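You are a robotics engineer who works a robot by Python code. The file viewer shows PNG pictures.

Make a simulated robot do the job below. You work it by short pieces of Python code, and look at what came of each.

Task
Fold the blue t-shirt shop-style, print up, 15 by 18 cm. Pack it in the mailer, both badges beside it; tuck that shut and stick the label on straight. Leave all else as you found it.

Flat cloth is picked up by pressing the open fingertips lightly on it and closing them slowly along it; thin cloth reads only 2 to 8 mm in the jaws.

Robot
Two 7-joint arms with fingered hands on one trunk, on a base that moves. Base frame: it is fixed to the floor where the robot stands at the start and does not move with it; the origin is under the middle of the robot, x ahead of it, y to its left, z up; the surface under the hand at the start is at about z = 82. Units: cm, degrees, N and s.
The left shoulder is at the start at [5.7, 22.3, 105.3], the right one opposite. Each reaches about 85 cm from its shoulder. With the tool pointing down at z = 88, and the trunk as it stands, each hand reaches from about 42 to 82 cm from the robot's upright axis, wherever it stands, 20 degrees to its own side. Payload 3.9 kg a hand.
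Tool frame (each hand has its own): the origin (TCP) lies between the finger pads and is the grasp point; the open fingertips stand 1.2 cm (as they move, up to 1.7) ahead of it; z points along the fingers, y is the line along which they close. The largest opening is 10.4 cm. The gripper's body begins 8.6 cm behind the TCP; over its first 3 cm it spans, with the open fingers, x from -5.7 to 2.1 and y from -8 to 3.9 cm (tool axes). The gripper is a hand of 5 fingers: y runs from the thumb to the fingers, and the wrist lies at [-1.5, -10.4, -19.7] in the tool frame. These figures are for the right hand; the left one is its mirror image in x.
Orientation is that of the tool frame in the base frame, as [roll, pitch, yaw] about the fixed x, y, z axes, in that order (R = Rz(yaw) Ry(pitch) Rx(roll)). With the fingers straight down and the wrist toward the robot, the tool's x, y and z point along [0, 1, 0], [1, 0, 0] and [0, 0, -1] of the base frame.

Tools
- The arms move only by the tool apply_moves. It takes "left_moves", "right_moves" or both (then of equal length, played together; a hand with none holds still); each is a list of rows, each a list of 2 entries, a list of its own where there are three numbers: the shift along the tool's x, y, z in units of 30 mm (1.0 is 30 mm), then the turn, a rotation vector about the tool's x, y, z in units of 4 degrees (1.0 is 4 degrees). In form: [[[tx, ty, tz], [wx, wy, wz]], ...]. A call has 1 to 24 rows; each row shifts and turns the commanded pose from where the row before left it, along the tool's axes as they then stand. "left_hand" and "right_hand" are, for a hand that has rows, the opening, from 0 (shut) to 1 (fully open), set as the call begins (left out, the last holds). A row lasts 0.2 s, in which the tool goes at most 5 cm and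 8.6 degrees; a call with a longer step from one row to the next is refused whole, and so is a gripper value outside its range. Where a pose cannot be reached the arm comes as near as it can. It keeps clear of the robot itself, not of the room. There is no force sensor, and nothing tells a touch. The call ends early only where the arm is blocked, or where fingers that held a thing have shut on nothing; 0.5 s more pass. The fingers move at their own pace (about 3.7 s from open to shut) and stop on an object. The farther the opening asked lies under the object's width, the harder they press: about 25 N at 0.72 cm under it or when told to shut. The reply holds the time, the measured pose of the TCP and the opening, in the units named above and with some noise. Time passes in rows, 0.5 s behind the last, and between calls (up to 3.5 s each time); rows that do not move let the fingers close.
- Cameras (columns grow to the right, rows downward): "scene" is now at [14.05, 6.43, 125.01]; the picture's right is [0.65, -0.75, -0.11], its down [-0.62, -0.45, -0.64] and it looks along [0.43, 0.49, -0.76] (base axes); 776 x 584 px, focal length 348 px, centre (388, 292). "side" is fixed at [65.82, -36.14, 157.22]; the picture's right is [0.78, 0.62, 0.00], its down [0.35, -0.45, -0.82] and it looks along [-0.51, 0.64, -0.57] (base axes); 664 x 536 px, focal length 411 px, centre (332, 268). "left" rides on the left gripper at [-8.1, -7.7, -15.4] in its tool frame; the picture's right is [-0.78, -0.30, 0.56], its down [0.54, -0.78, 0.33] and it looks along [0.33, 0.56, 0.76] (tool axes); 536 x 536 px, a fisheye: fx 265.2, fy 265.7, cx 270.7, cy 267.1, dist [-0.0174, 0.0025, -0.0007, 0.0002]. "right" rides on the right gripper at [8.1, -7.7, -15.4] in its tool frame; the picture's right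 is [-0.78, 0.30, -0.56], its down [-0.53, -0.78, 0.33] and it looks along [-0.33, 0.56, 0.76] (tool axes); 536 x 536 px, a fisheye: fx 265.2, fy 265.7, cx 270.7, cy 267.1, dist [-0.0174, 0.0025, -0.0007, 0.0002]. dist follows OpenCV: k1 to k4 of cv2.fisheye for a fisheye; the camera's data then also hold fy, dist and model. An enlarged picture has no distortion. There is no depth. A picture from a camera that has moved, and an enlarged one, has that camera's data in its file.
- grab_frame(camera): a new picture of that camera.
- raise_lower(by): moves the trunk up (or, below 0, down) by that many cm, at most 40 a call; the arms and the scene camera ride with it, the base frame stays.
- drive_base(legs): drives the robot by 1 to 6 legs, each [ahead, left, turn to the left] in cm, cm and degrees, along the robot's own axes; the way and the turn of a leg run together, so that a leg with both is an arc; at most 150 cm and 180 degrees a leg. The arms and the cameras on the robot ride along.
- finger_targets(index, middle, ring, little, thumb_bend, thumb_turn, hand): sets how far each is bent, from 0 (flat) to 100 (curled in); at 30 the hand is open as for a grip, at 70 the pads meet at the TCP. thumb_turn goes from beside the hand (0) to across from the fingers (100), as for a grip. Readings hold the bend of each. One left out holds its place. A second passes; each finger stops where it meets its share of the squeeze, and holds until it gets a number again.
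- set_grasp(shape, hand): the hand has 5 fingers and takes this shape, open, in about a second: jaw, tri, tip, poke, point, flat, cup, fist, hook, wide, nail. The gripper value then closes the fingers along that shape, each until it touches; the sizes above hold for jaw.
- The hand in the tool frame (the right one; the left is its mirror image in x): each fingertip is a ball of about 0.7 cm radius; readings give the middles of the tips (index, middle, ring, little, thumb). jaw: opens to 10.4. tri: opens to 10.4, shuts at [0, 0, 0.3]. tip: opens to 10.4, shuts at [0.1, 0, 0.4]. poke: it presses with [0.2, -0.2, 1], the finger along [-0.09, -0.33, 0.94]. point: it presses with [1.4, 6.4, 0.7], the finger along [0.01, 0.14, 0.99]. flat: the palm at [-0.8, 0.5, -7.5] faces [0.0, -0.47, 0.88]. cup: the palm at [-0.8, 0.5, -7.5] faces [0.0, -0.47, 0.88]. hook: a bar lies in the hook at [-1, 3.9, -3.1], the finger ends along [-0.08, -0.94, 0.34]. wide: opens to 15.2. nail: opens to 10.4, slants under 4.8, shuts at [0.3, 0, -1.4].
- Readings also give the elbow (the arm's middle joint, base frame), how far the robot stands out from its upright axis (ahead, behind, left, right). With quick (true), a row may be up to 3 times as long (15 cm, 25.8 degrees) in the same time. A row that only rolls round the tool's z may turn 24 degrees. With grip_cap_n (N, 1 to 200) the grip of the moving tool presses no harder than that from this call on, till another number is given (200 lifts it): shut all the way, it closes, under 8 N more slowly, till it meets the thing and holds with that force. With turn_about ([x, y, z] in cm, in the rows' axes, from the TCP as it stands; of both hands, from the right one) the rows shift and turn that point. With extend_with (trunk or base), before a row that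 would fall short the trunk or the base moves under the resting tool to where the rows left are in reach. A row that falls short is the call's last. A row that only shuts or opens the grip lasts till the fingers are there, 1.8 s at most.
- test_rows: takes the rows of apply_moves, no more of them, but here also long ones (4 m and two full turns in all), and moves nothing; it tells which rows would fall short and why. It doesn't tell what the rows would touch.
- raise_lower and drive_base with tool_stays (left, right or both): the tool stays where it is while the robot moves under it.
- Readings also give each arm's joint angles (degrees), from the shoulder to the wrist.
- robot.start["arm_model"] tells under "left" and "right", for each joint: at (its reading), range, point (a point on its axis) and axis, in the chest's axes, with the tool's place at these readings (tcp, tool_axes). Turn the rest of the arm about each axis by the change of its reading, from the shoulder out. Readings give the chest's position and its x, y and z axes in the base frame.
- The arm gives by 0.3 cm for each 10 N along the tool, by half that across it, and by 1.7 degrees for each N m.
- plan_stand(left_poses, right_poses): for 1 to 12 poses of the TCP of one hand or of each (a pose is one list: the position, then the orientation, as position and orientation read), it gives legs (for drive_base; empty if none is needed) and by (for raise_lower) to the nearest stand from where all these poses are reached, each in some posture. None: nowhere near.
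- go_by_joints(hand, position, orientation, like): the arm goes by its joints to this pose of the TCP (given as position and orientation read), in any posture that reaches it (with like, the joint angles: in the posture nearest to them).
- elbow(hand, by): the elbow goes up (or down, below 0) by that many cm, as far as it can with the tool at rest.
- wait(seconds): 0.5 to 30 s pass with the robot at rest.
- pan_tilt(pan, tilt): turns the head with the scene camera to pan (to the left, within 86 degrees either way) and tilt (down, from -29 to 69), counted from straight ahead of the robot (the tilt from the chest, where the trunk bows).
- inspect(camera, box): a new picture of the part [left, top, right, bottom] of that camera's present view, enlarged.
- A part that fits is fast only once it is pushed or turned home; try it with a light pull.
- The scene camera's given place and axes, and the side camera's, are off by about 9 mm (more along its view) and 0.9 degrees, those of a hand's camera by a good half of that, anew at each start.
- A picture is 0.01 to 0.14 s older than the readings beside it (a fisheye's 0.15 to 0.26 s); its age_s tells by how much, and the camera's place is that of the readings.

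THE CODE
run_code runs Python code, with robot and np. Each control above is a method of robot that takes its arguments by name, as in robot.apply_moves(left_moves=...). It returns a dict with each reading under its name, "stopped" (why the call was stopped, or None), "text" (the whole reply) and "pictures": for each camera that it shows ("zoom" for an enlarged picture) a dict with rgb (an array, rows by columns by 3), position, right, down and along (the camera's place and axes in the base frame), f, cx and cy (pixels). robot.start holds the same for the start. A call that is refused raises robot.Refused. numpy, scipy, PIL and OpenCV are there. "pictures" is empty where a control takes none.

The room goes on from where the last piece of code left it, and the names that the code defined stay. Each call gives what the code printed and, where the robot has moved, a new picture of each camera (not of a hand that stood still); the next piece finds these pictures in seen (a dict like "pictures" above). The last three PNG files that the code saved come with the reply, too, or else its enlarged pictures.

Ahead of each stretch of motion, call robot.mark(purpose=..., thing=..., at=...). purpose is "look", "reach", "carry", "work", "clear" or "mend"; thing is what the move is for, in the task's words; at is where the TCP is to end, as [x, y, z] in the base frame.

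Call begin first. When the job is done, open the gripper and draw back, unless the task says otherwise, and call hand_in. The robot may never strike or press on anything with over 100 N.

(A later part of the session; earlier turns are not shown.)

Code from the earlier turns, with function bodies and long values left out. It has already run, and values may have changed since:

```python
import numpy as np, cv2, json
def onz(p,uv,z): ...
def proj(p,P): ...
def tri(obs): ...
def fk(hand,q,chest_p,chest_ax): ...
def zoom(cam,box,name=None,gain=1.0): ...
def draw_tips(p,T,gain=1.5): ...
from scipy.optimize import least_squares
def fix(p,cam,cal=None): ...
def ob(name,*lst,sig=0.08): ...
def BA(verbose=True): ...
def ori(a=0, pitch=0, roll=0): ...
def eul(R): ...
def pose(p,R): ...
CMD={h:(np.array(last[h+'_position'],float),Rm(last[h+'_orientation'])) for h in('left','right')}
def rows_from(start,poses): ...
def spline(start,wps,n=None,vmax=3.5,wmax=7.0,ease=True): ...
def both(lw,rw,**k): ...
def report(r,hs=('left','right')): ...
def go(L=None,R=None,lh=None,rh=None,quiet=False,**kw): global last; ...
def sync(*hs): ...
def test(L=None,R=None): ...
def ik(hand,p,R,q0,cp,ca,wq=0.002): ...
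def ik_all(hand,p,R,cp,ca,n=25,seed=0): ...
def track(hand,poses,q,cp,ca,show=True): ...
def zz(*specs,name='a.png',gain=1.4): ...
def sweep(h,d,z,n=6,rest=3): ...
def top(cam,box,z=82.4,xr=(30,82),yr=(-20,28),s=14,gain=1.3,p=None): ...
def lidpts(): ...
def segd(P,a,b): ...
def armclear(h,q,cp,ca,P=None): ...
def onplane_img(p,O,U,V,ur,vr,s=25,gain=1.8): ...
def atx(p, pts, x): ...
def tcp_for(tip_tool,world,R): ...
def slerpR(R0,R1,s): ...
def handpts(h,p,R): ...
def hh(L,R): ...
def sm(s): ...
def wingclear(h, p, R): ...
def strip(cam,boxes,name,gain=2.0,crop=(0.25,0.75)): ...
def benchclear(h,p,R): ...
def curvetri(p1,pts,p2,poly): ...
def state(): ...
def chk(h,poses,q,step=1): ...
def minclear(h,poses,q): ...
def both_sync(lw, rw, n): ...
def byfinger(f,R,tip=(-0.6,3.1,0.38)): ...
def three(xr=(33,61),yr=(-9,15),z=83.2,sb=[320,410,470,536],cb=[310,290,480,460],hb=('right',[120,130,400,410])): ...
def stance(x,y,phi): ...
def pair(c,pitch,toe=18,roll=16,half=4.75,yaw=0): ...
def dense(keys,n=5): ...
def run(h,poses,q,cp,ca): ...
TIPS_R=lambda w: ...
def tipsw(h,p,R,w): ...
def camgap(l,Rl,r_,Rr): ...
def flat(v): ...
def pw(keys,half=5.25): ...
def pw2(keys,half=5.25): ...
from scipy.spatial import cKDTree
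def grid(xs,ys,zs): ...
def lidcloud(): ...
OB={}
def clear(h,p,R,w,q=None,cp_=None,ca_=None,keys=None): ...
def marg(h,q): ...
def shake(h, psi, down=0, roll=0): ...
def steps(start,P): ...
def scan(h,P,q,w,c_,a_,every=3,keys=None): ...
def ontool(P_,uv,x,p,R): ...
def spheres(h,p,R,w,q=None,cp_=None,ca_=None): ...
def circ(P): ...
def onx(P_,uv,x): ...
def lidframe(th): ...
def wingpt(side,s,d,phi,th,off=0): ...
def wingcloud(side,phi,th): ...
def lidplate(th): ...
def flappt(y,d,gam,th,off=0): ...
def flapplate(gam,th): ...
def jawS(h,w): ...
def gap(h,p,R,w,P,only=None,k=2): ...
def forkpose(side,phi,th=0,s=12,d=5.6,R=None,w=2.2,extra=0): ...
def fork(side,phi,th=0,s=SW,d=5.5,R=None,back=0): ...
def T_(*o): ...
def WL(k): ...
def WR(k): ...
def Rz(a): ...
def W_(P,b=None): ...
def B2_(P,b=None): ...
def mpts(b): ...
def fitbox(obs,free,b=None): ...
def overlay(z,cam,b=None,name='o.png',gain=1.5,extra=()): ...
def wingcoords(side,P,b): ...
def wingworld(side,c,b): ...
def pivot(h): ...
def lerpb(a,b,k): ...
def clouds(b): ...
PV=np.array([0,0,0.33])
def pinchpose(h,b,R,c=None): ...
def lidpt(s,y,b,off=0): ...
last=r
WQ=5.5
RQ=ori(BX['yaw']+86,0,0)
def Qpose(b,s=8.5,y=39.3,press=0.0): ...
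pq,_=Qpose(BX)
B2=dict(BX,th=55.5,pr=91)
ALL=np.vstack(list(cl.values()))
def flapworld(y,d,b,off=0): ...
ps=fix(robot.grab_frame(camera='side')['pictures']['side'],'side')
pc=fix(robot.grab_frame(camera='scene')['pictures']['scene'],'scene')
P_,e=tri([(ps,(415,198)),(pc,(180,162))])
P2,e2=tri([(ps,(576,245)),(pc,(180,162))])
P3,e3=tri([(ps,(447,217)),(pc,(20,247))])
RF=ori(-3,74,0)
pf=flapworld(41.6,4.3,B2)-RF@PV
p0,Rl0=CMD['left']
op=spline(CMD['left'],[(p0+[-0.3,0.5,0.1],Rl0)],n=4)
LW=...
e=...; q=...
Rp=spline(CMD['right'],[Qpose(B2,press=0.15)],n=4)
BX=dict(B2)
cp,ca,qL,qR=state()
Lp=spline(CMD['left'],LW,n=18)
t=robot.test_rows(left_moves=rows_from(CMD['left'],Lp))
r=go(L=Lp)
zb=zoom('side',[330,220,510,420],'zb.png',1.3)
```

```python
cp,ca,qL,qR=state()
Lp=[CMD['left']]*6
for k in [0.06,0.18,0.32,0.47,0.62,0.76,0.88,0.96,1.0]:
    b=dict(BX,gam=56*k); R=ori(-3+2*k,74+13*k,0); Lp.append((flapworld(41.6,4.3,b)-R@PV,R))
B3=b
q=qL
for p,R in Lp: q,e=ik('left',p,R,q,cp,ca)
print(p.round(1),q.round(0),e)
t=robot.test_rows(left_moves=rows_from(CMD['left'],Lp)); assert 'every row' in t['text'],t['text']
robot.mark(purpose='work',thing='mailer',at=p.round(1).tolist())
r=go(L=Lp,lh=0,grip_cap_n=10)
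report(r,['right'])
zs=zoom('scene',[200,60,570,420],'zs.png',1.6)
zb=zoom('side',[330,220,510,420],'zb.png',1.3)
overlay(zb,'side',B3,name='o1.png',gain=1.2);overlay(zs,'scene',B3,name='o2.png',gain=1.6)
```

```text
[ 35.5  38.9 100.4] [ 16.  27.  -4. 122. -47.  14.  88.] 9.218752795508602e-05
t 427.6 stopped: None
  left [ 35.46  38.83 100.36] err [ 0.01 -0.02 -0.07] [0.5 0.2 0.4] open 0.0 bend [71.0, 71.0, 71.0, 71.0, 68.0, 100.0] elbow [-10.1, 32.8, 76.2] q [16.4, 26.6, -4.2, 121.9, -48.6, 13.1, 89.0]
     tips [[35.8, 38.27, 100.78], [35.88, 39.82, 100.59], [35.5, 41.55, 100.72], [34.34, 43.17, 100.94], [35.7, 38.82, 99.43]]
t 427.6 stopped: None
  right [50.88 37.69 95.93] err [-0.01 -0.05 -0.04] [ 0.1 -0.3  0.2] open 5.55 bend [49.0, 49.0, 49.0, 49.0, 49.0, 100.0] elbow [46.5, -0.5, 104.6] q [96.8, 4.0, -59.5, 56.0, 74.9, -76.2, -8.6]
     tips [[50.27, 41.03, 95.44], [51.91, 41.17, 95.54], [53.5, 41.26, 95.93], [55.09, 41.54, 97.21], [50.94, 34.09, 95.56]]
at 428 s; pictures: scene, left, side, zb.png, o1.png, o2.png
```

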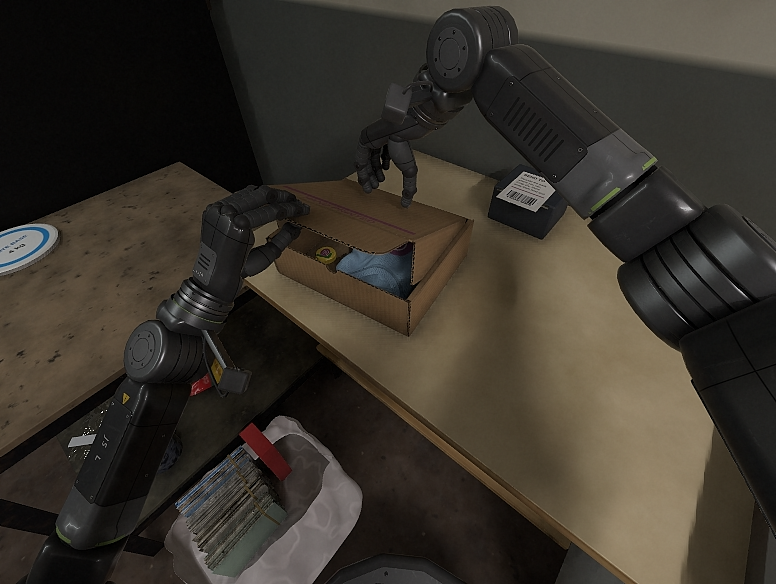

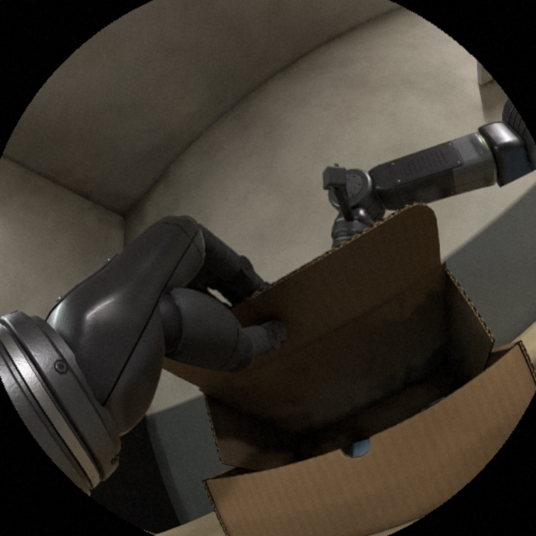

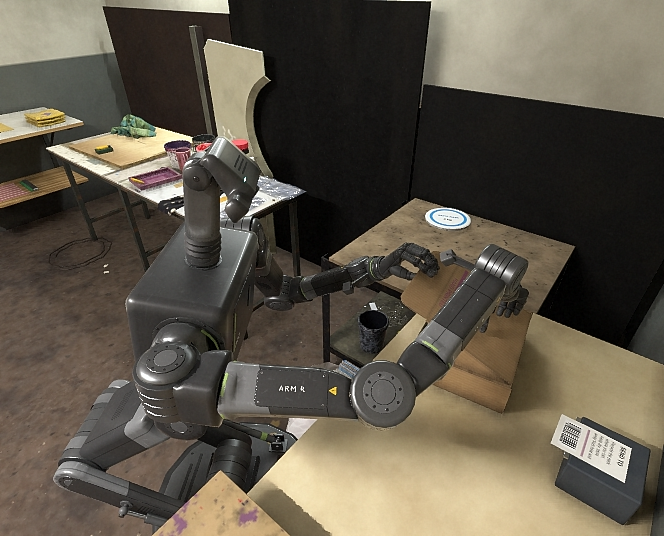

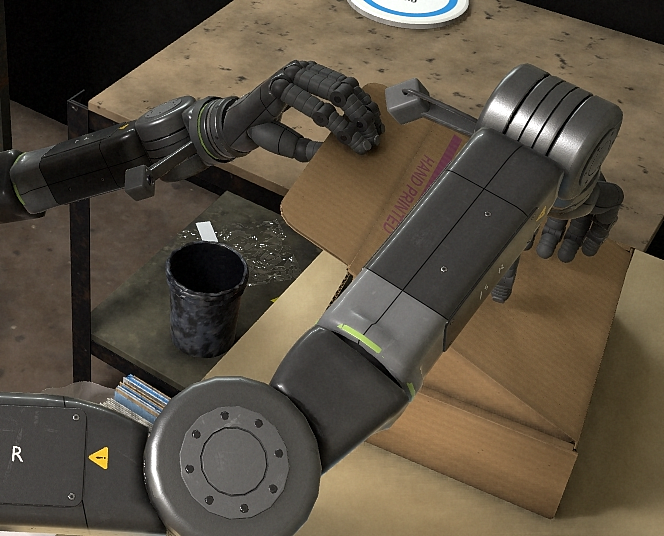

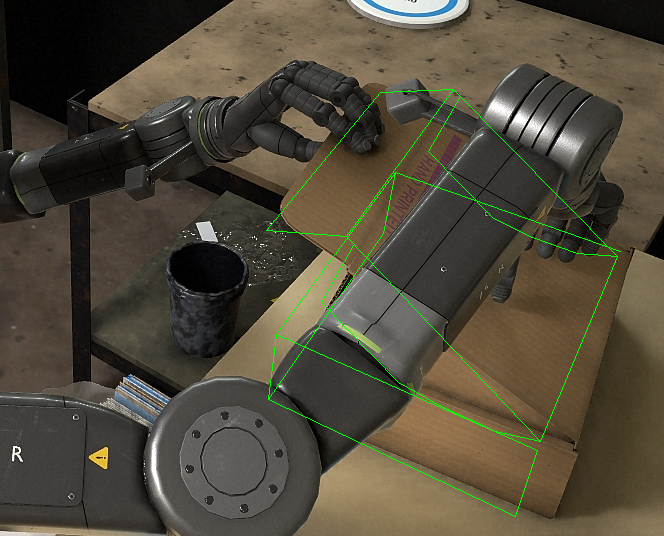

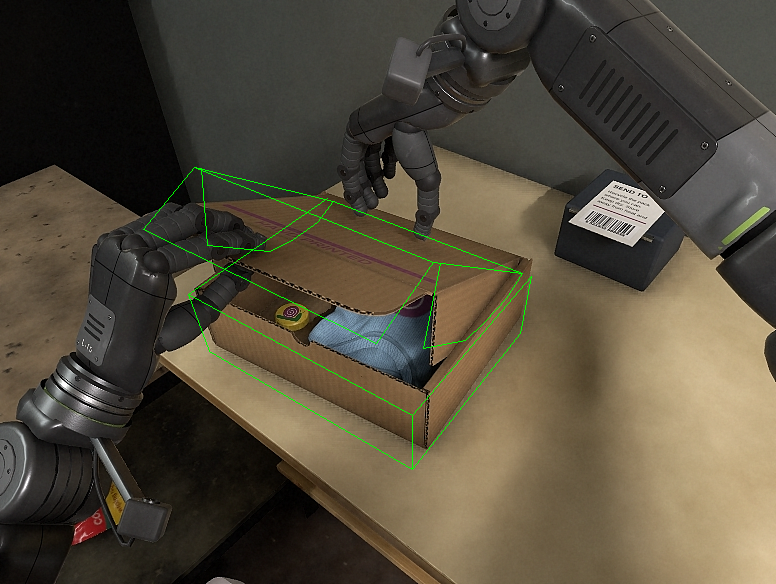

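```python
zc=zoom('right',[20,100,330,480],'zc.png',2)
za=zoom('left',[170,190,536,536],'za.png',2)
zs=zoom('scene',[200,60,570,420],'zs.png',1.6)
```

```text
at 428 s; pictures: zc.png, za.png, zs.png
```

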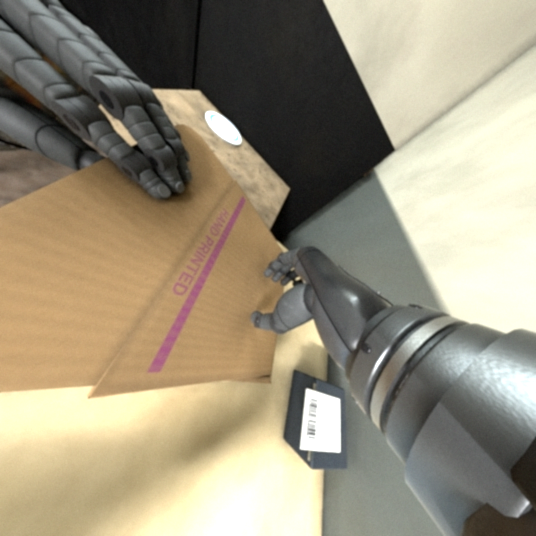

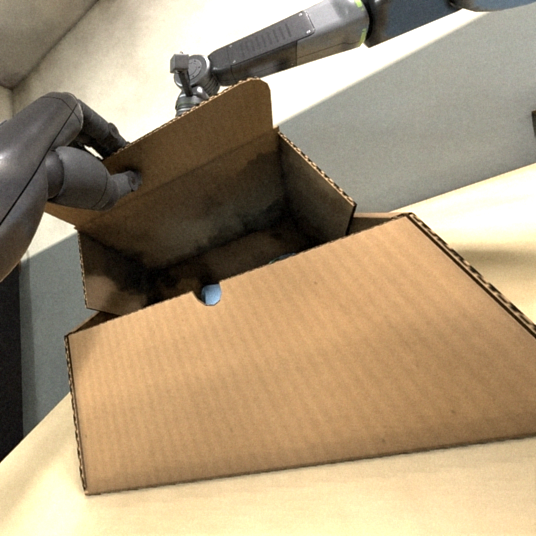

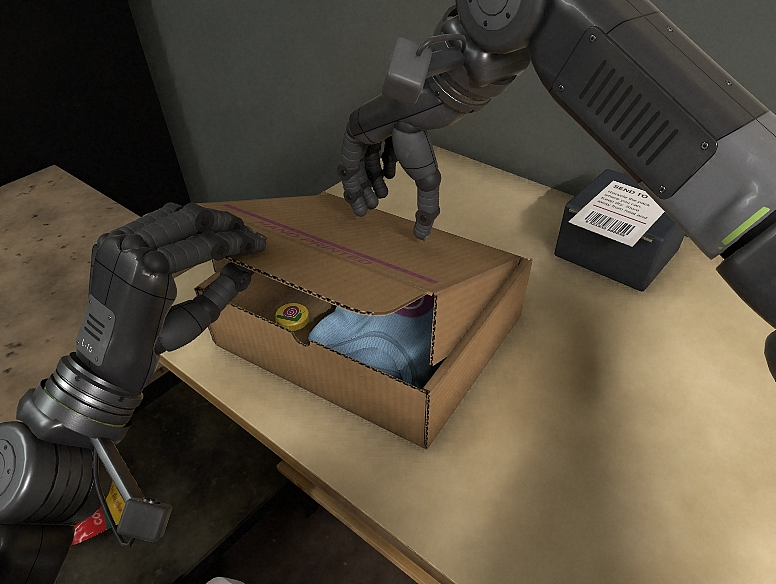

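```python
def fitbox(obs,free,b=None):
    b=dict(b or BX)
    def f(x):
        c=dict(b); c.update(zip(free,x)); M=mpts(c); out=[]
        for P_,k,uv in obs:
            if isinstance(k,tuple):
                a_,c_=[np.array(proj(P_,M[j])).ravel()[:2] for j in k]; d=(c_-a_)/np.linalg.norm(c_-a_); e=np.array(uv)-a_
                out.append(np.array([e[0]*d[1]-e[1]*d[0],0])*np.linalg.norm((M[k[0]]+M[k[1]])/2-P_['position'])/P_['f'])
            else: out.append((np.array(proj(P_,M[k])).ravel()[:2]-uv)*np.linalg.norm(M[k]-P_['position'])/P_['f'])
        return np.concatenate(out)
    s=least_squares(f,[b[k] for k in free],loss='soft_l1',f_scale=0.2); b.update(zip(free,s.x))
    print({k:round(float(v),2) for k,v in b.items()}); print([(o[1],round(float(e),2)) for o,e in zip(obs,np.linalg.norm(f(s.x).reshape(-1,2),axis=1))])
    return b
FE=('FTL','FTR')
A_=fix(za,'left');B_=fix(zb,'side');S_=fix(zs,'scene');C_=fix(zc,'right')
obs=[(B_,'BRb',(554,518)),(B_,'BRt',(577,453)),(B_,'BLt',(635,249)),(C_,'LCR',(89,397)),(C_,'BRt',(270,383)),
 (S_,'FLt',(197,288)),(S_,'BRt',(532,260)),(S_,'FRt',(427,391)),(S_,'FRb',(426,449)),(S_,'WRt',(432,365)),(S_,'LCR',(437,292)),
 (A_,'FLt',(65,335)),(A_,'FLb',(86,494)),(A_,'FRt',(412,212)),(A_,'LCR',(279,128)),(A_,'LCL',(78,231)),(A_,'WLt',(87,308)),(A_,'WRt',(356,205)),
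 (S_,FE,(330,302)),(S_,FE,(260,270)),(B_,FE,(300,180)),(A_,FE,(200,105)),(C_,FE,(30,196))]
BX=fitbox(obs,['dx','dy','yaw','th','gam'],dict(BX,dx=4,th=65,gam=15))
def flapcoords(P,b):
    o=flappt(0,0,b['gam'],b['th']); M=np.column_stack([flappt(1,0,b['gam'],b['th'])-o,flappt(0,1,b['gam'],b['th'])-o,flappt(0,0,b['gam'],b['th'],1)-o]); return np.linalg.solve(M,B2_(P,b)-o)
p=np.array(last['left_position']);R=CMD['left'][1]
print(flapcoords(p+R@pivot('left'),BX).round(2),[flapcoords(p+R@np.array(t),BX).round(1).tolist() for t in last['left_fingertips']])
overlay(za,'left',name='o1.png',gain=2)
```

```text
{'dx': 2.61, 'dy': -1.19, 'yaw': 7.74, 'th': 66.44, 'pl': 91.0, 'pr': 91.0, 'gam': 0.9}
[('BRb', 0.36), ('BRt', 0.18), ('BLt', 0.14), ('LCR', 0.25), ('BRt', 0.39), ('FLt', 0.25), ('BRt', 0.07), ('FRt', 0.44), ('FRb', 0.24), ('WRt', 0.09), ('LCR', 0.5), ('FLt', 0.14), ('FLb', 0.38), ('FRt', 0.14), ('LCR', 0.18), ('LCL', 0.68), ('WLt', 0.41), ('WRt', 0.27), (('FTL', 'FTR'), 0.22), (('FTL', 'FTR'), 0.0), (('FTL', 'FTR'), 0.15), (('FTL', 'FTR'), 0.11), (('FTL', 'FTR'), 0.48)]
[4.166e+01 3.990e+00 3.000e-02] [[41.1, 4.3, 0.7], [42.6, 3.9, 0.6], [44.4, 4.1, 0.7], [46.2, 5.0, 0.5], [41.7, 3.8, -0.6]]
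at 428 s; pictures: o1.png
```

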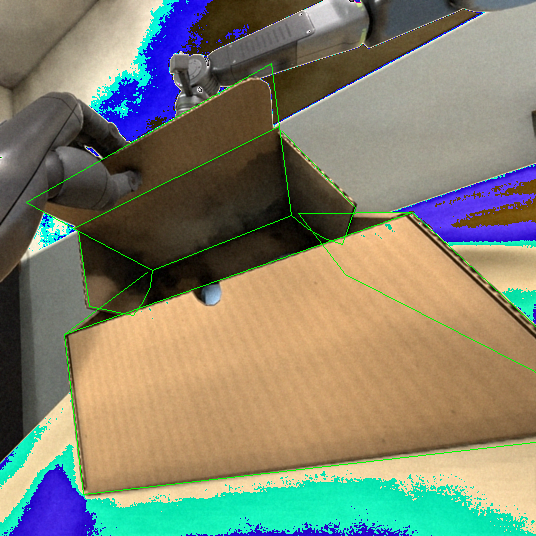

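```python
cp,ca,qL,qR=state()
def stoppose(b,y=40.3,z=87.0,pitch=24,roll=8,press=0.0,w=WQ):
    R=ori(90+b['yaw']-3,pitch,roll); ex=0; Pb=W_(grid([56.1],np.arange(26.6,53.4,.3),np.arange(82.4,90.3,.3)),b)
    for _ in range(3):
        p=W_([57.2+ex,y,z],b); ex-=gap('right',p,R,w,Pb,k=1)[0][1]
    return W_([57.2+ex-press,y,z],b),R
ps_,RS=stoppose(BX); cl=clouds(BX); ALL=np.vstack(list(cl.values()))
print(ps_.round(1),gap('right',ps_,RS,WQ,ALL,k=5),gap('right',ps_,RS,WQ,OB['disp']),ik('right',ps_,RS,qR,cp,ca))
RW=[(np.array([54.5,38.3,96.3]),slerpR(RQ,RS,0.35)),(ps_+[0.2,-0.3,7.0],slerpR(RQ,RS,0.85)),(ps_+[0.9,0,3],RS),(ps_+[0.6,0,0.2],RS),(ps_,RS)]
Rp=spline(CMD['right'],RW,n=12); print(steps(CMD['right'],Rp))
q=qR
for p,R in Rp:
    q,e=ik('right',p,R,q,cp,ca); pts=fk('right',q,cp,ca)[2]
    print(p.round(1),gap('right',p,R,WQ,ALL),round(e,2),q.round(0),pts[3].round(0),round(min(cKDTree(ALL).query([pts[3]*(1-s)+pts[5]*s for s in np.linspace(0,1,9)])[0]),1))
print(robot.test_rows(right_moves=rows_from(CMD['right'],Rp))['text'])
```

```text
[59.9 40.7 87. ] [('ix00', -0.1), ('th20', -0.1), ('ix01', -0.0), ('th12', -0.0), ('ix10', 0.0)] [('carp', 5.7), ('wrist', 6.7)] (array([ 89.05548937,  -2.75738597, -39.62393942,  16.63554593,
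        93.15014166, -60.21593106, -60.08945766]), np.float64(0.010322224744861809))
(np.float64(2.1), np.float64(3.6))
[51.4 37.8 96.1] [('th00', 1.0), ('ix00', 1.3)] 0.0 [ 97.   4. -59.  54.  75. -75. -10.] [ 47.  -0. 105.] 18.0
[52.5 37.9 96.2] [('th00', 1.5), ('ix00', 2.0)] 0.0 [ 96.   4. -57.  53.  77. -74. -13.] [ 47.  -1. 104.] 18.5
[53.9 38.2 96.3] [('th00', 2.0), ('th01', 2.5)] 0.0 [ 95.   5. -55.  50.  79. -71. -18.] [ 47.  -1. 104.] 18.8
[55.5 38.6 96.2] [('th00', 2.4), ('th01', 2.9)] 0.0 [ 95.   5. -53.  46.  81. -69. -23.] [ 47.  -1. 103.] 19.1
[57.4 39.3 95.7] [('th00', 2.5), ('th01', 3.0)] 0.0 [ 95.   3. -50.  38.  84. -67. -32.] [ 46.  -0. 104.] 18.9
[59.1 40.  94.9] [('th00', 2.3), ('th01', 2.8)] 0.0 [ 96.  -0. -47.  27.  87. -65. -42.] [ 45.   1. 104.] 18.5
[60.1 40.4 94. ] [('th00', 1.7), ('th01', 2.2)] 0.0 [ 97.  -3. -43.  17.  91. -64. -51.] [ 44.   2. 105.] 17.9
[60.5 40.6 92.4] [('th00', 0.8), ('th01', 1.1)] 0.07 [ 98.  -5. -41.   8.  93. -64. -59.] [ 44.   3. 106.] 16.8
[60.7 40.7 90.4] [('th00', 0.9), ('th01', 0.9)] 0.19 [ 96.  -5. -39.   7.  95. -62. -63.] [ 44.   3. 104.] 15.2
[60.7 40.7 88.4] [('ix00', 0.7), ('ix01', 0.7)] 0.21 [ 94.  -5. -39.   7.  95. -61. -65.] [ 44.   3. 103.] 13.3
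[60.5 40.7 87.2] [('ix00', 0.5), ('ix01', 0.5)] 0.15 [ 93.  -5. -39.   7.  95. -61. -66.] [ 44.   3. 103.] 12.2
[59.9 40.7 87. ] [('ix00', -0.1), ('th20', -0.1)] 0.0 [ 89.  -3. -40.  16.  94. -60. -60.] [ 44.   2. 101.] 11.9
right hand would fall short: row 9 (row 9: the arm is stretched; short by 1.0 cm and 1.0 degrees; another posture of the arm reaches the last pose; with extend_with the robot looks for a place from which the rows are in reach)
right fingertips at the last pose, as now bent (base frame): [[58.9, 43.9, 88.1], [60.6, 44.2, 87.9], [62.2, 44.3, 88.1], [64.0, 44.2, 89.0], [60.1, 37.6, 85.2]]
at 428 s; pictures: scene, side
```

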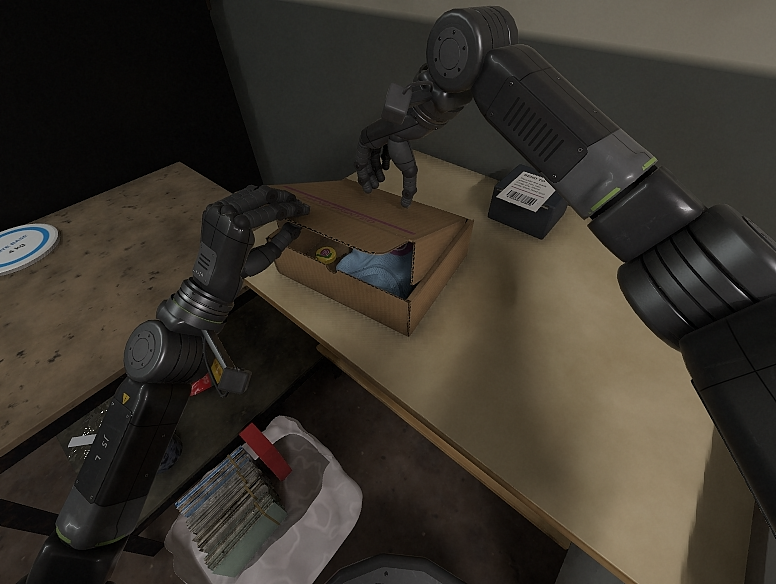

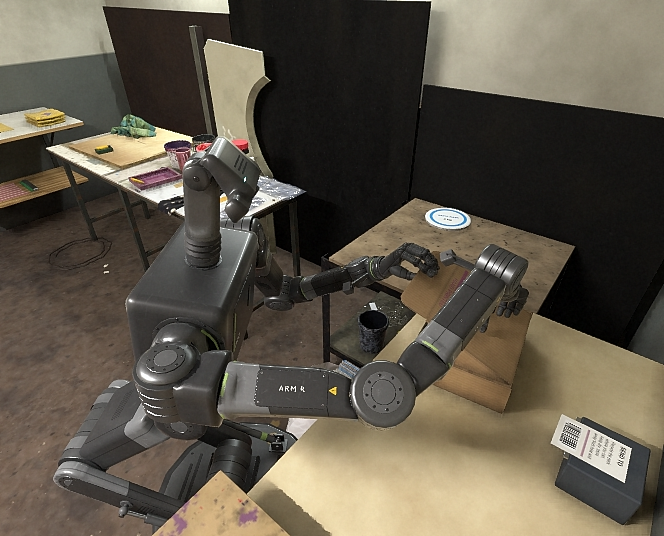

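```python
WS=7.5
sh=np.array([-1.6,-0.5,0]); B4=dict(BX,dx=BX['dx']+sh[0],dy=BX['dy']+sh[1])
ps_,RS=stoppose(B4,y=39.3,z=87.0,pitch=26,roll=7,w=WS); cl=clouds(B4); ALL=np.vstack(list(cl.values()))
print(ps_.round(1),gap('right',ps_,RS,WS,ALL,k=5),gap('right',ps_,RS,WS,OB['disp']))
RW=[(np.array([53.5,37.8,96.8]),slerpR(RQ,RS,0.35)),(ps_+[0.3,-0.3,7.6],slerpR(RQ,RS,0.88)),(ps_+[1.0,0,3],RS),(ps_+[0.8,0,0.2],RS),(ps_+[0.3,0,0],RS)]
Rp=spline(CMD['right'],RW,n=12)
Lp=spline(CMD['left'],[(CMD['left'][0]+sh,CMD['left'][1])],n=5); Lp+=[Lp[-1]]*7
q=qR;o=[]
for p,R in Rp:
    q,e=ik('right',p,R,q,cp,ca); o.append((gap('right',p,R,WS,ALL,k=1)[0][1],round(q[3])))
print(o)
t=robot.test_rows(left_moves=rows_from(CMD['left'],Lp),right_moves=rows_from(CMD['right'],Rp)); assert 'every row' in t['text'],t['text']
robot.mark(purpose='reach',thing='mailer',at=ps_.round(1).tolist())
r=go(L=Lp,R=Rp,rh=0.72,grip_cap_n=22)
zs=zoom('scene',[200,60,570,420],'zs.png',1.6)
zb=zoom('side',[360,220,560,420],'zb.png',1.3)
overlay(zb,'side',B4,name='o1.png',gain=1.2)
```

```text
[58.5 39.2 87. ] [('th20', -0.1), ('th21', -0.0), ('th12', -0.0), ('ix00', 0.0), ('th11', 0.1)] [('carp', 6.3), ('wrist', 6.9)]
[(1.7, 55), (2.1, 55), (2.5, 55), (2.7, 53), (2.8, 49), (2.5, 44), (1.9, 41), (1.0, 39), (1.1, 38), (1.0, 37), (0.7, 37), (0.2, 40)]
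t 430.5 stopped: None
  left [ 33.91  38.33 100.38] err [ 0.06 -0.02 -0.05] [0.5 0.2 0.3] open 0.0 bend [71.0, 71.0, 71.0, 71.0, 68.0, 100.0] elbow [-11.7, 32.4, 76.3] q [13.3, 27.6, -2.4, 124.7, -47.8, 13.1, 89.1]
     tips [[34.32, 37.61, 100.64], [34.3, 39.51, 100.68], [33.95, 41.05, 100.74], [32.8, 42.67, 100.96], [34.06, 38.28, 99.5]]
  right [58.78 39.2  86.95] err [-0.01 -0.04 -0.05] [ 0.2 -0.2 -0. ] open 7.53 bend [41.0, 41.0, 42.0, 44.0, 41.0, 99.0] elbow [46.1, -2.6, 95.5] q [79.7, 5.8, -40.8, 41.0, 89.2, -57.8, -48.3]
     tips [[57.74, 43.24, 88.54], [59.46, 43.55, 88.53], [61.15, 43.48, 88.54], [62.77, 43.01, 89.52], [59.09, 35.18, 84.61]]
at 430 s; pictures: scene, right, left, side, zs.png, zb.png, o1.png
```

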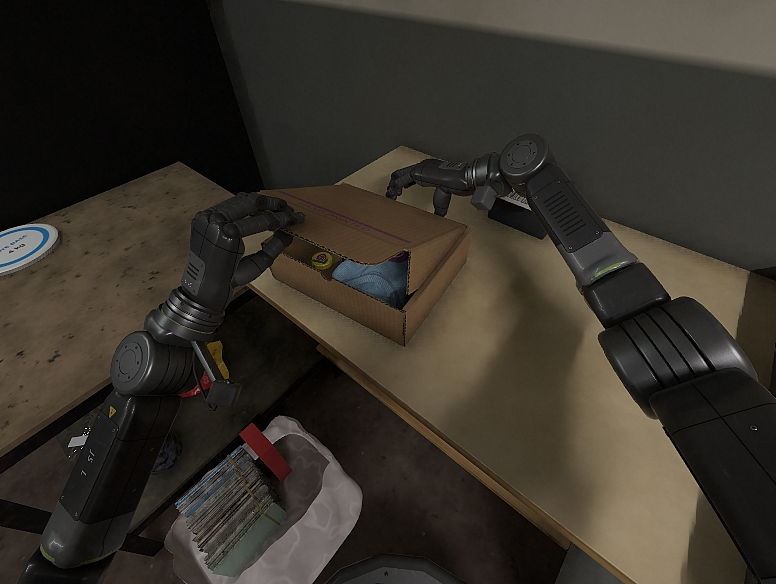

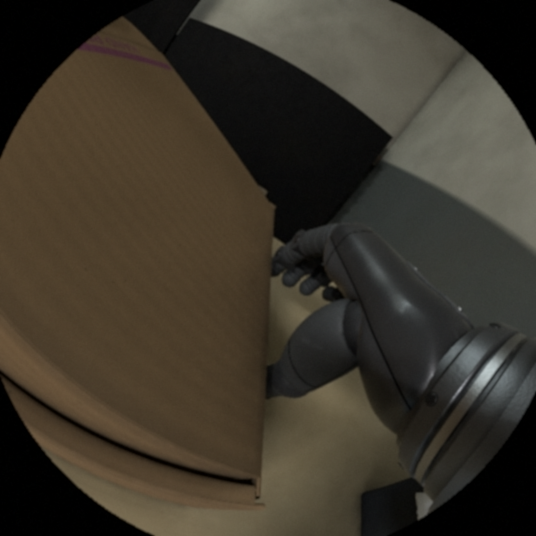

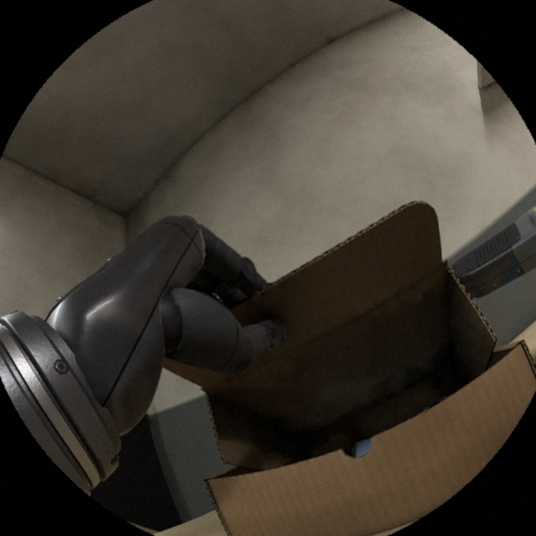

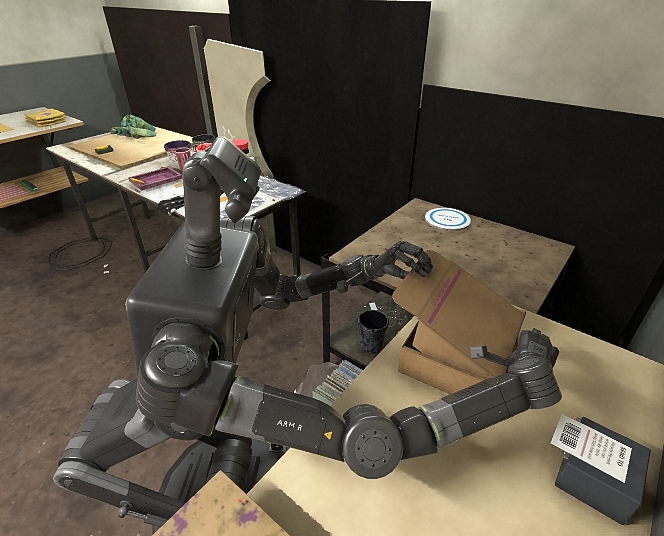

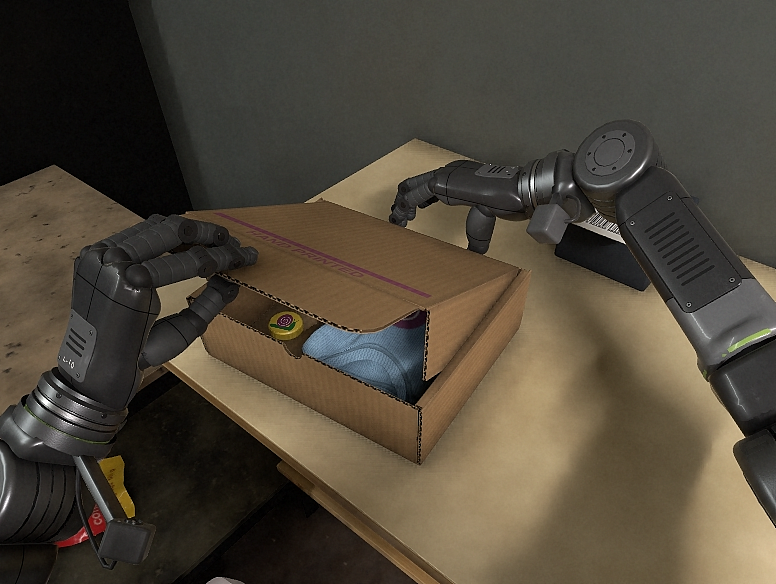

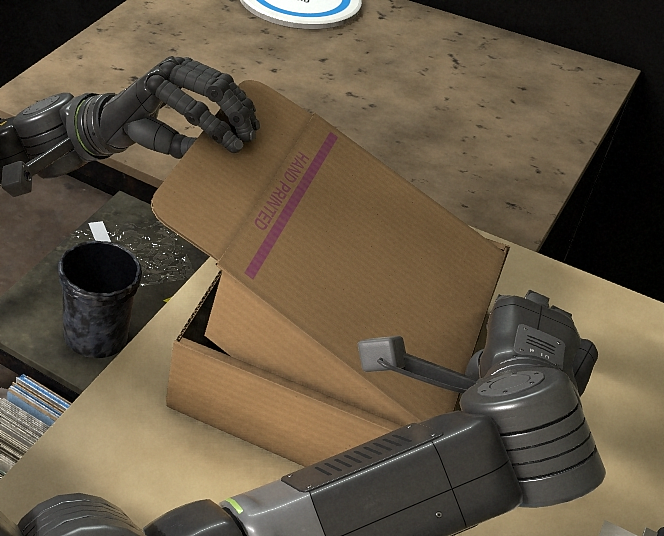

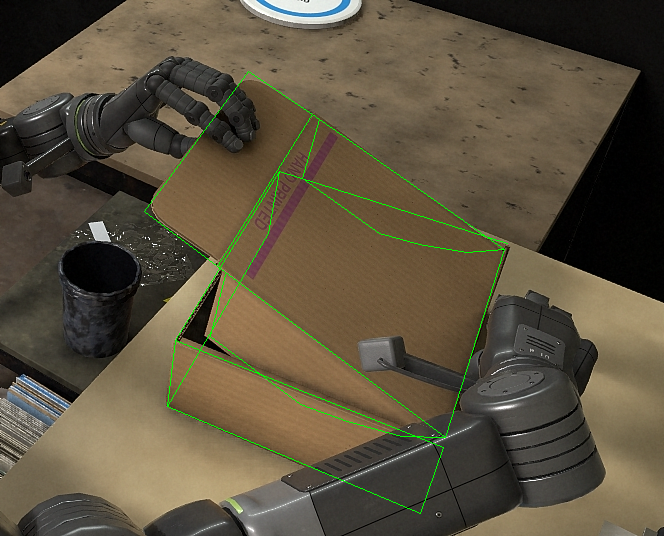

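```python
BX=dict(B4); cp,ca,qL,qR=state()
p0,R0_=CMD['left']; off=p0+R0_@PV-flapworld(41.66,4.0,BX); print(off.round(2))
Lp=[]
for g,pt in [(3,90),(8,94),(15,97),(23,99),(31,99),(39,99),(46,98),(52,97),(56,96)]:
    b=dict(BX,gam=g,th=66.4-1.5*g/56,dx=BX['dx']+0.35*min(1,g/8)); R=ori(1,pt,0); Lp.append((flapworld(41.66,4.0,b)+off*(1-g/56)-R@PV,R))
B5=b
q=qL
for p,R in Lp: q,e=ik('left',p,R,q,cp,ca)
print(p.round(1),q.round(0),round(e,2),fk('left',q,cp,ca)[2][[3,5]].round(0).tolist(),gap('left',p,R,0,clouds(B5)['box']))
t=robot.test_rows(left_moves=rows_from(CMD['left'],Lp)); assert 'every row' in t['text'],t['text']
robot.mark(purpose='work',thing='mailer',at=p.round(1).tolist())
r=go(L=Lp)
report(r,['right'])
zs=zoom('scene',[200,60,570,420],'zs.png',1.6)
zb=zoom('side',[360,220,560,420],'zb.png',1.3)
overlay(zb,'side',B5,name='o1.png',gain=1.2)
```

```text
[0.03 0.04 0.37]
[34.7 38.4 96.9] [ 11.   7.   5. 115. -44.  33.  72.] 0.0 [[-6.0, 23.0, 73.0], [16.0, 40.0, 84.0]] [('th10', 4.1), ('th11', 4.3)]
t 432.8 stopped: None
  left [34.12 38.39 97.12] err [-0.53  0.02  0.19] [ 0.9 -0.3  0.6] open 0.0 bend [70.0, 71.0, 71.0, 71.0, 68.0, 100.0] elbow [-8.3, 24.8, 73.1] q [10.2, 12.2, 1.6, 115.8, -33.4, 29.8, 63.1]
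     tips [[34.54, 37.32, 97.47], [34.41, 39.58, 97.49], [34.0, 41.1, 97.5], [32.74, 42.52, 97.6], [34.42, 38.35, 96.28]]
t 432.8 stopped: None
  right [59.37 38.89 86.92] err [ 0.58 -0.35 -0.08] [ 0.3 -0.  -0.3] open 7.65 bend [41.0, 41.0, 42.0, 44.0, 40.0, 100.0] elbow [46.1, -2.5, 95.7] q [80.1, 5.7, -40.3, 39.4, 89.7, -58.1, -49.5]
     tips [[58.62, 42.97, 88.58], [60.07, 43.24, 88.51], [61.76, 43.15, 88.52], [63.38, 42.67, 89.5], [59.82, 34.89, 84.63]]
at 433 s; pictures: scene, right, left, side, zs.png, zb.png, o1.png
```

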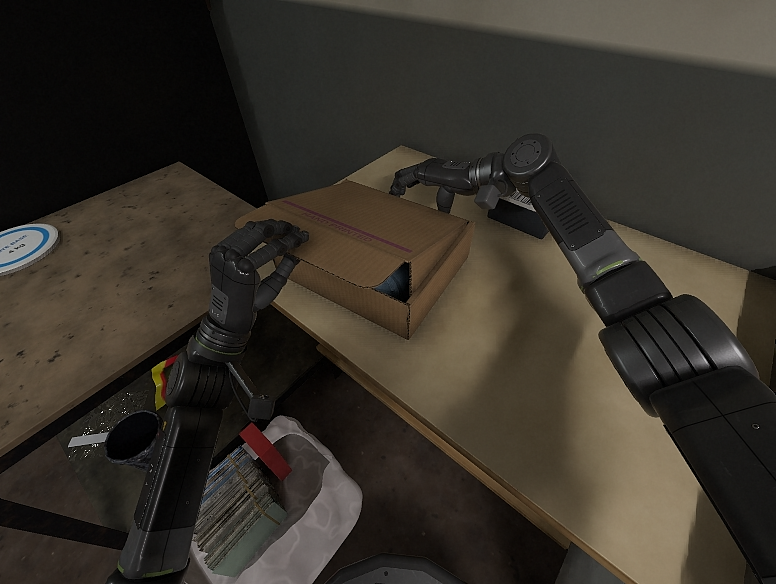

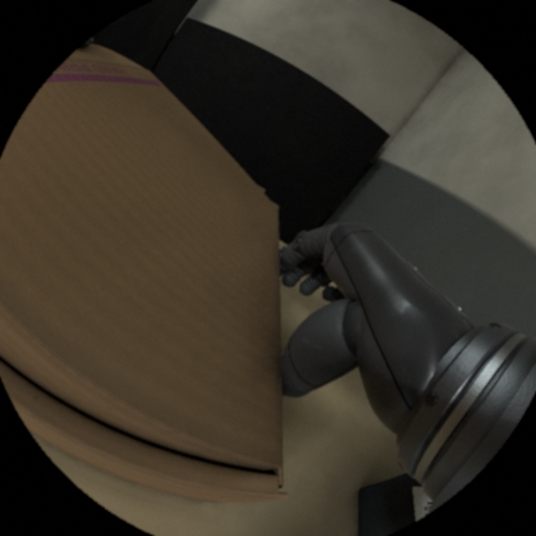

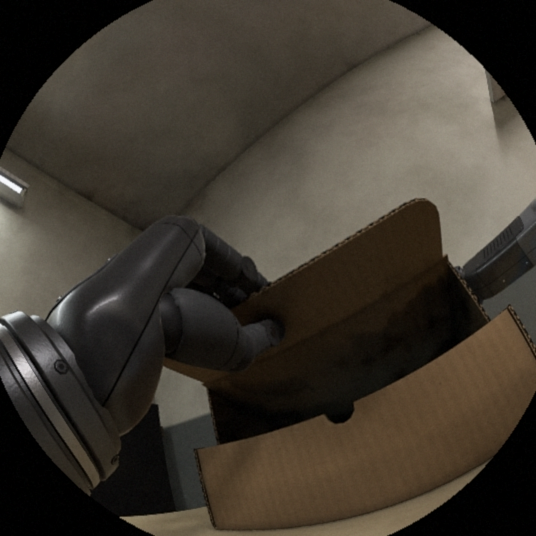

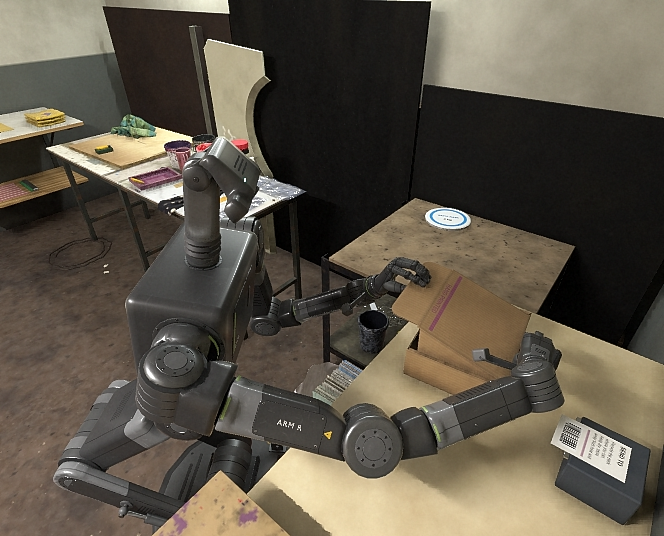

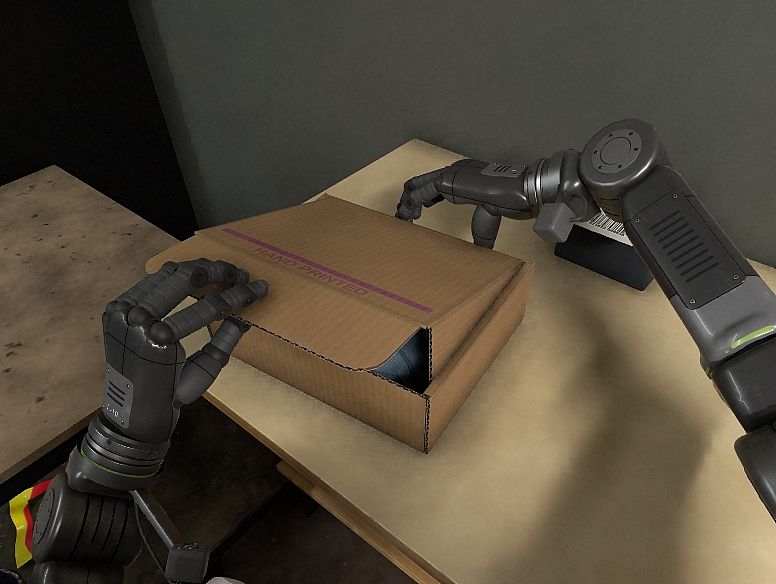

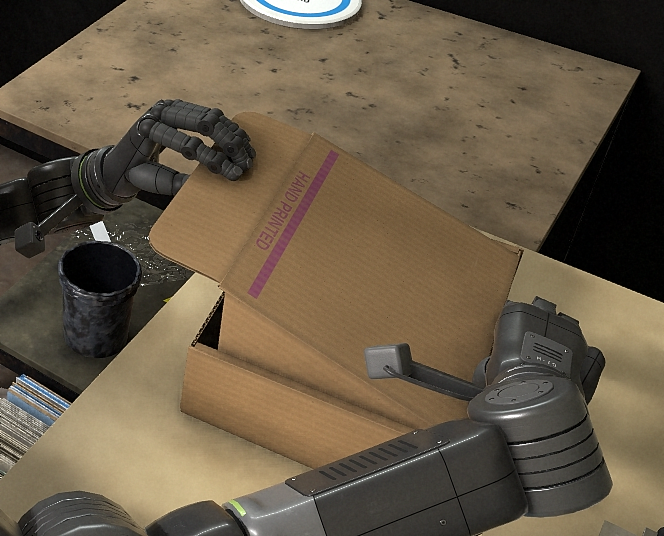

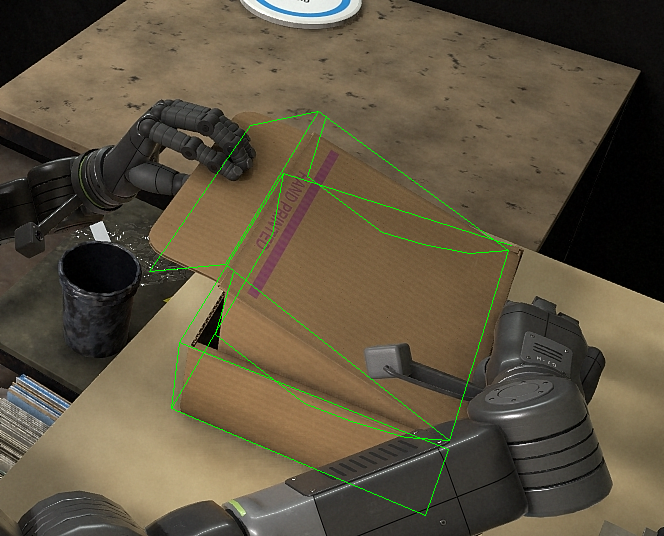

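```python
p0,R0_=CMD['left']
Lp=spline(CMD['left'],[(p0+[-0.7,0,0.3],R0_)],n=3)
r=go(L=Lp,quiet=True)
Lp=spline(CMD['left'],[(CMD['left'][0]+[0.3,0,1.6],R0_)],n=7)
r=go(L=Lp,lh=0.58)
report(r,['right'])
zs=zoom('scene',[200,60,570,420],'zs.png',1.6)
zb=zoom('side',[360,220,560,420],'zb.png',1.3)
za=zoom('left',[170,190,536,536],'za.png',2)
```

```text
t 435.9 stopped: None
  left [34.36 38.35 98.72] err [ 0.11 -0.02 -0.11] [0.2 0.  0.1] open 5.94 bend [47.0, 47.0, 47.0, 47.0, 48.0, 100.0] elbow [-8.3, 26.2, 73.5] q [11.6, 14.3, 0.3, 117.8, -33.2, 25.8, 65.3]
     tips [[34.36, 37.7, 102.44], [34.31, 39.47, 102.36], [33.92, 41.01, 102.5], [32.72, 42.58, 102.52], [35.1, 38.45, 94.97]]
t 435.9 stopped: None
  right [58.79 39.17 86.95] err [-0.   -0.07 -0.05] [ 0.1 -0.1  0.3] open 7.44 bend [40.0, 41.0, 41.0, 41.0, 42.0, 99.0] elbow [46.1, -2.5, 95.5] q [79.9, 5.7, -40.7, 40.6, 89.4, -58.1, -48.6]
     tips [[57.72, 43.34, 88.75], [59.45, 43.53, 88.53], [61.18, 43.67, 88.57], [62.78, 43.26, 89.75], [59.13, 35.32, 84.7]]
at 436 s; pictures: scene, right, left, side, zs.png, zb.png, za.png
```

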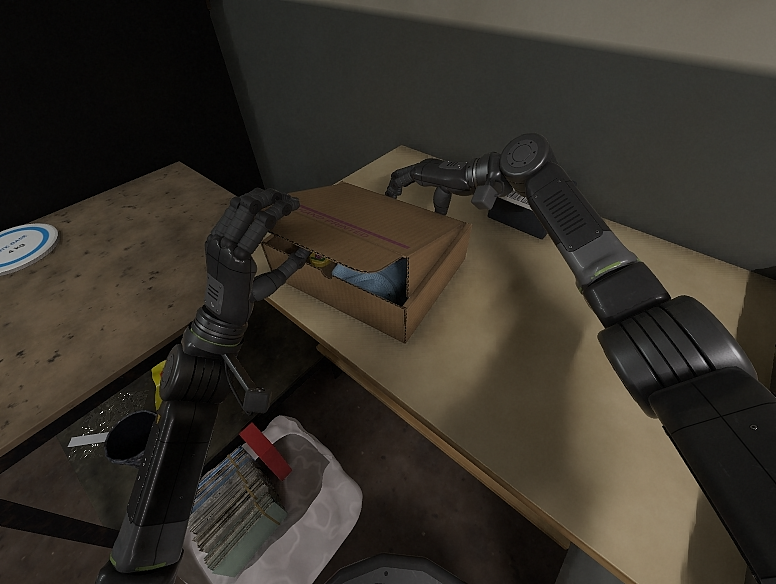

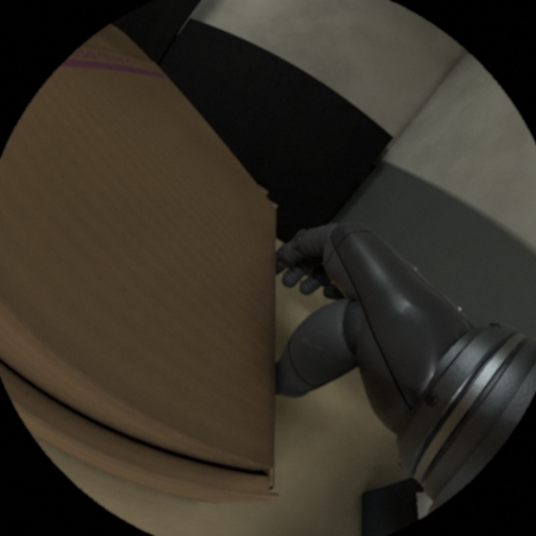

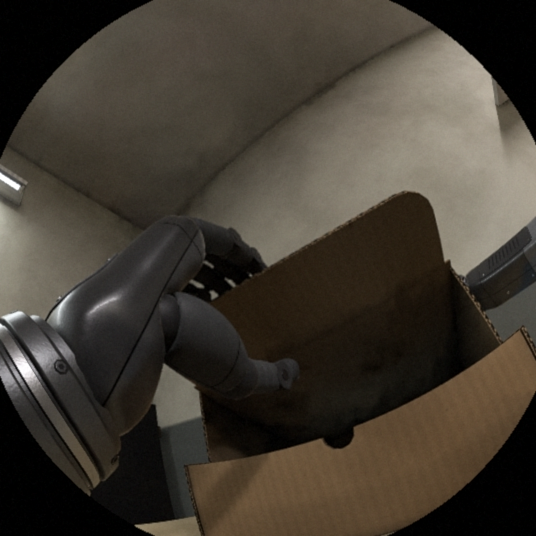

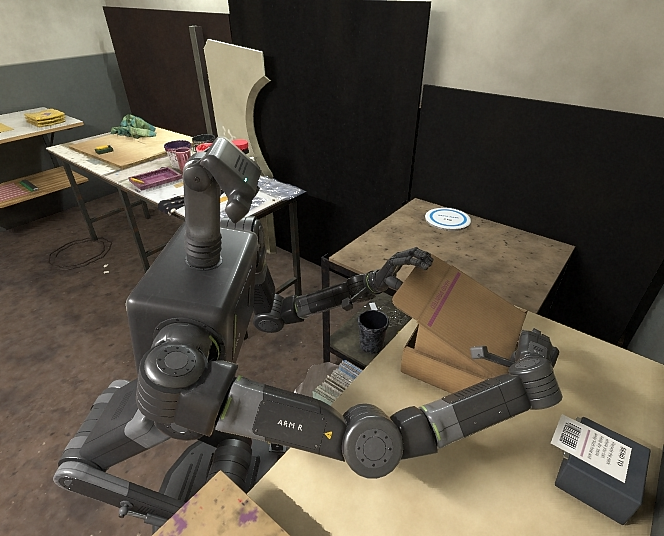

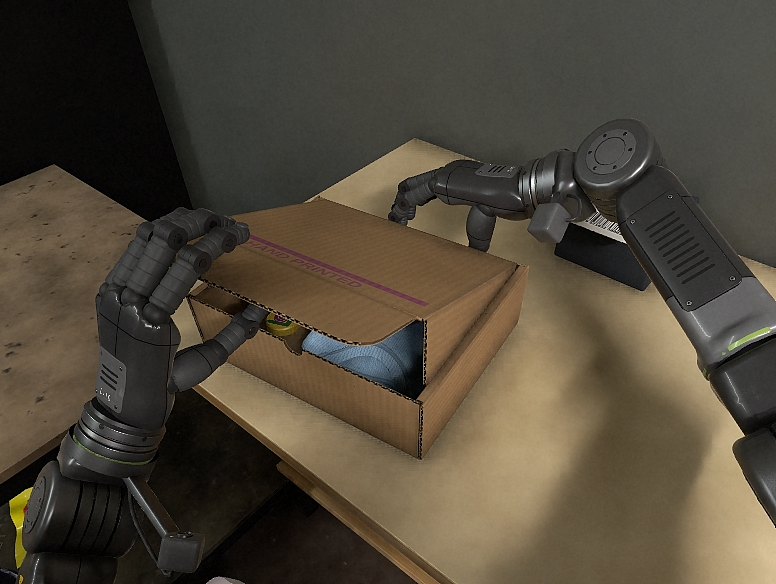

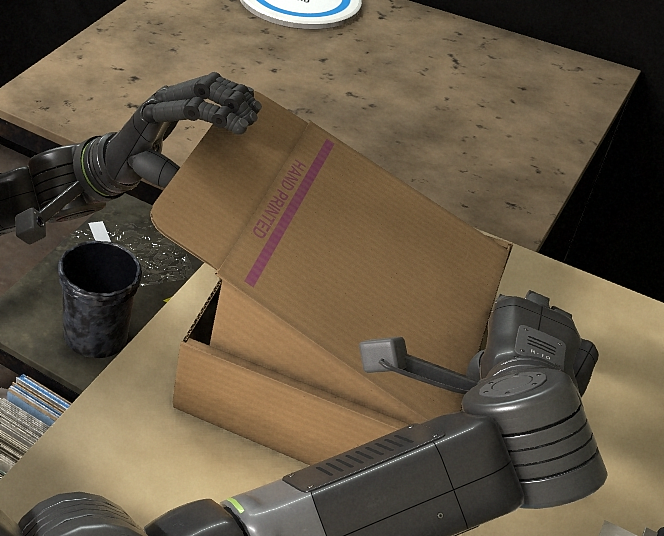

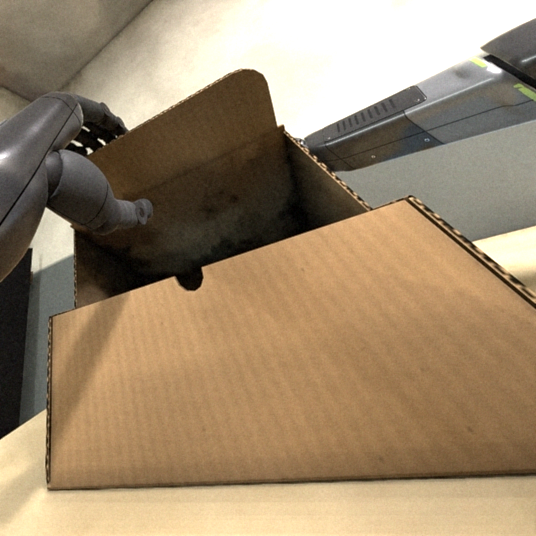

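```python
A_=fix(za,'left');B_=fix(zb,'side');S_=fix(zs,'scene')
obs=[(B_,'FRb',(174,407)),(B_,'FRt',(182,342)),(B_,'BLt',(514,244)),(B_,'LCR',(217,272)),(B_,'LCL',(310,121)),
 (S_,'BRt',(528,267)),(S_,'FRt',(421,401)),(S_,'FRb',(420,460)),(S_,'WRt',(424,386)),(S_,'LCR',(425,318)),
 (A_,'FLt',(49,317)),(A_,'FLb',(49,488)),(A_,'FRt',(410,195)),(A_,'LCR',(284,126)),(A_,'LCL',(73,228)),
 (S_,FE,(330,332)),(S_,FE,(260,304)),(B_,FE,(175,176)),(A_,FE,(180,100))]
BX=fitbox(obs,['dx','dy','yaw','th','gam'],dict(BX,dx=1.6,th=68,gam=2))
p=np.array(last['left_position']);R=CMD['left'][1]
print([flapcoords(p+R@np.array(t),BX).round(1).tolist() for t in last['left_fingertips']])
print(gap('left',p,R,5.9,clouds(BX)['flap'],k=4))
```

```text
{'dx': 1.44, 'dy': -1.47, 'yaw': 7.68, 'th': 69.65, 'pl': 91.0, 'pr': 91.0, 'gam': -1.36}
[('FRb', 0.08), ('FRt', 0.06), ('BLt', 0.1), ('LCR', 0.28), ('LCL', 0.22), ('BRt', 0.04), ('FRt', 0.43), ('FRb', 0.13), ('WRt', 0.32), ('LCR', 0.33), ('FLt', 0.29), ('FLb', 0.38), ('FRt', 0.11), ('LCR', 0.12), ('LCL', 0.43), (('FTL', 'FTR'), 0.06), (('FTL', 'FTR'), 0.14), (('FTL', 'FTR'), 0.15), (('FTL', 'FTR'), 0.11)]
[[40.9, 5.2, 3.3], [42.6, 5.0, 3.3], [44.2, 5.2, 3.4], [45.9, 6.1, 3.1], [41.5, 1.6, -3.3]]
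[('mi21', 1.7), ('ri21', 1.7), ('ix21', 1.8), ('li00', 1.9)]
at 436 s; pictures: none, as the robot has not moved
```

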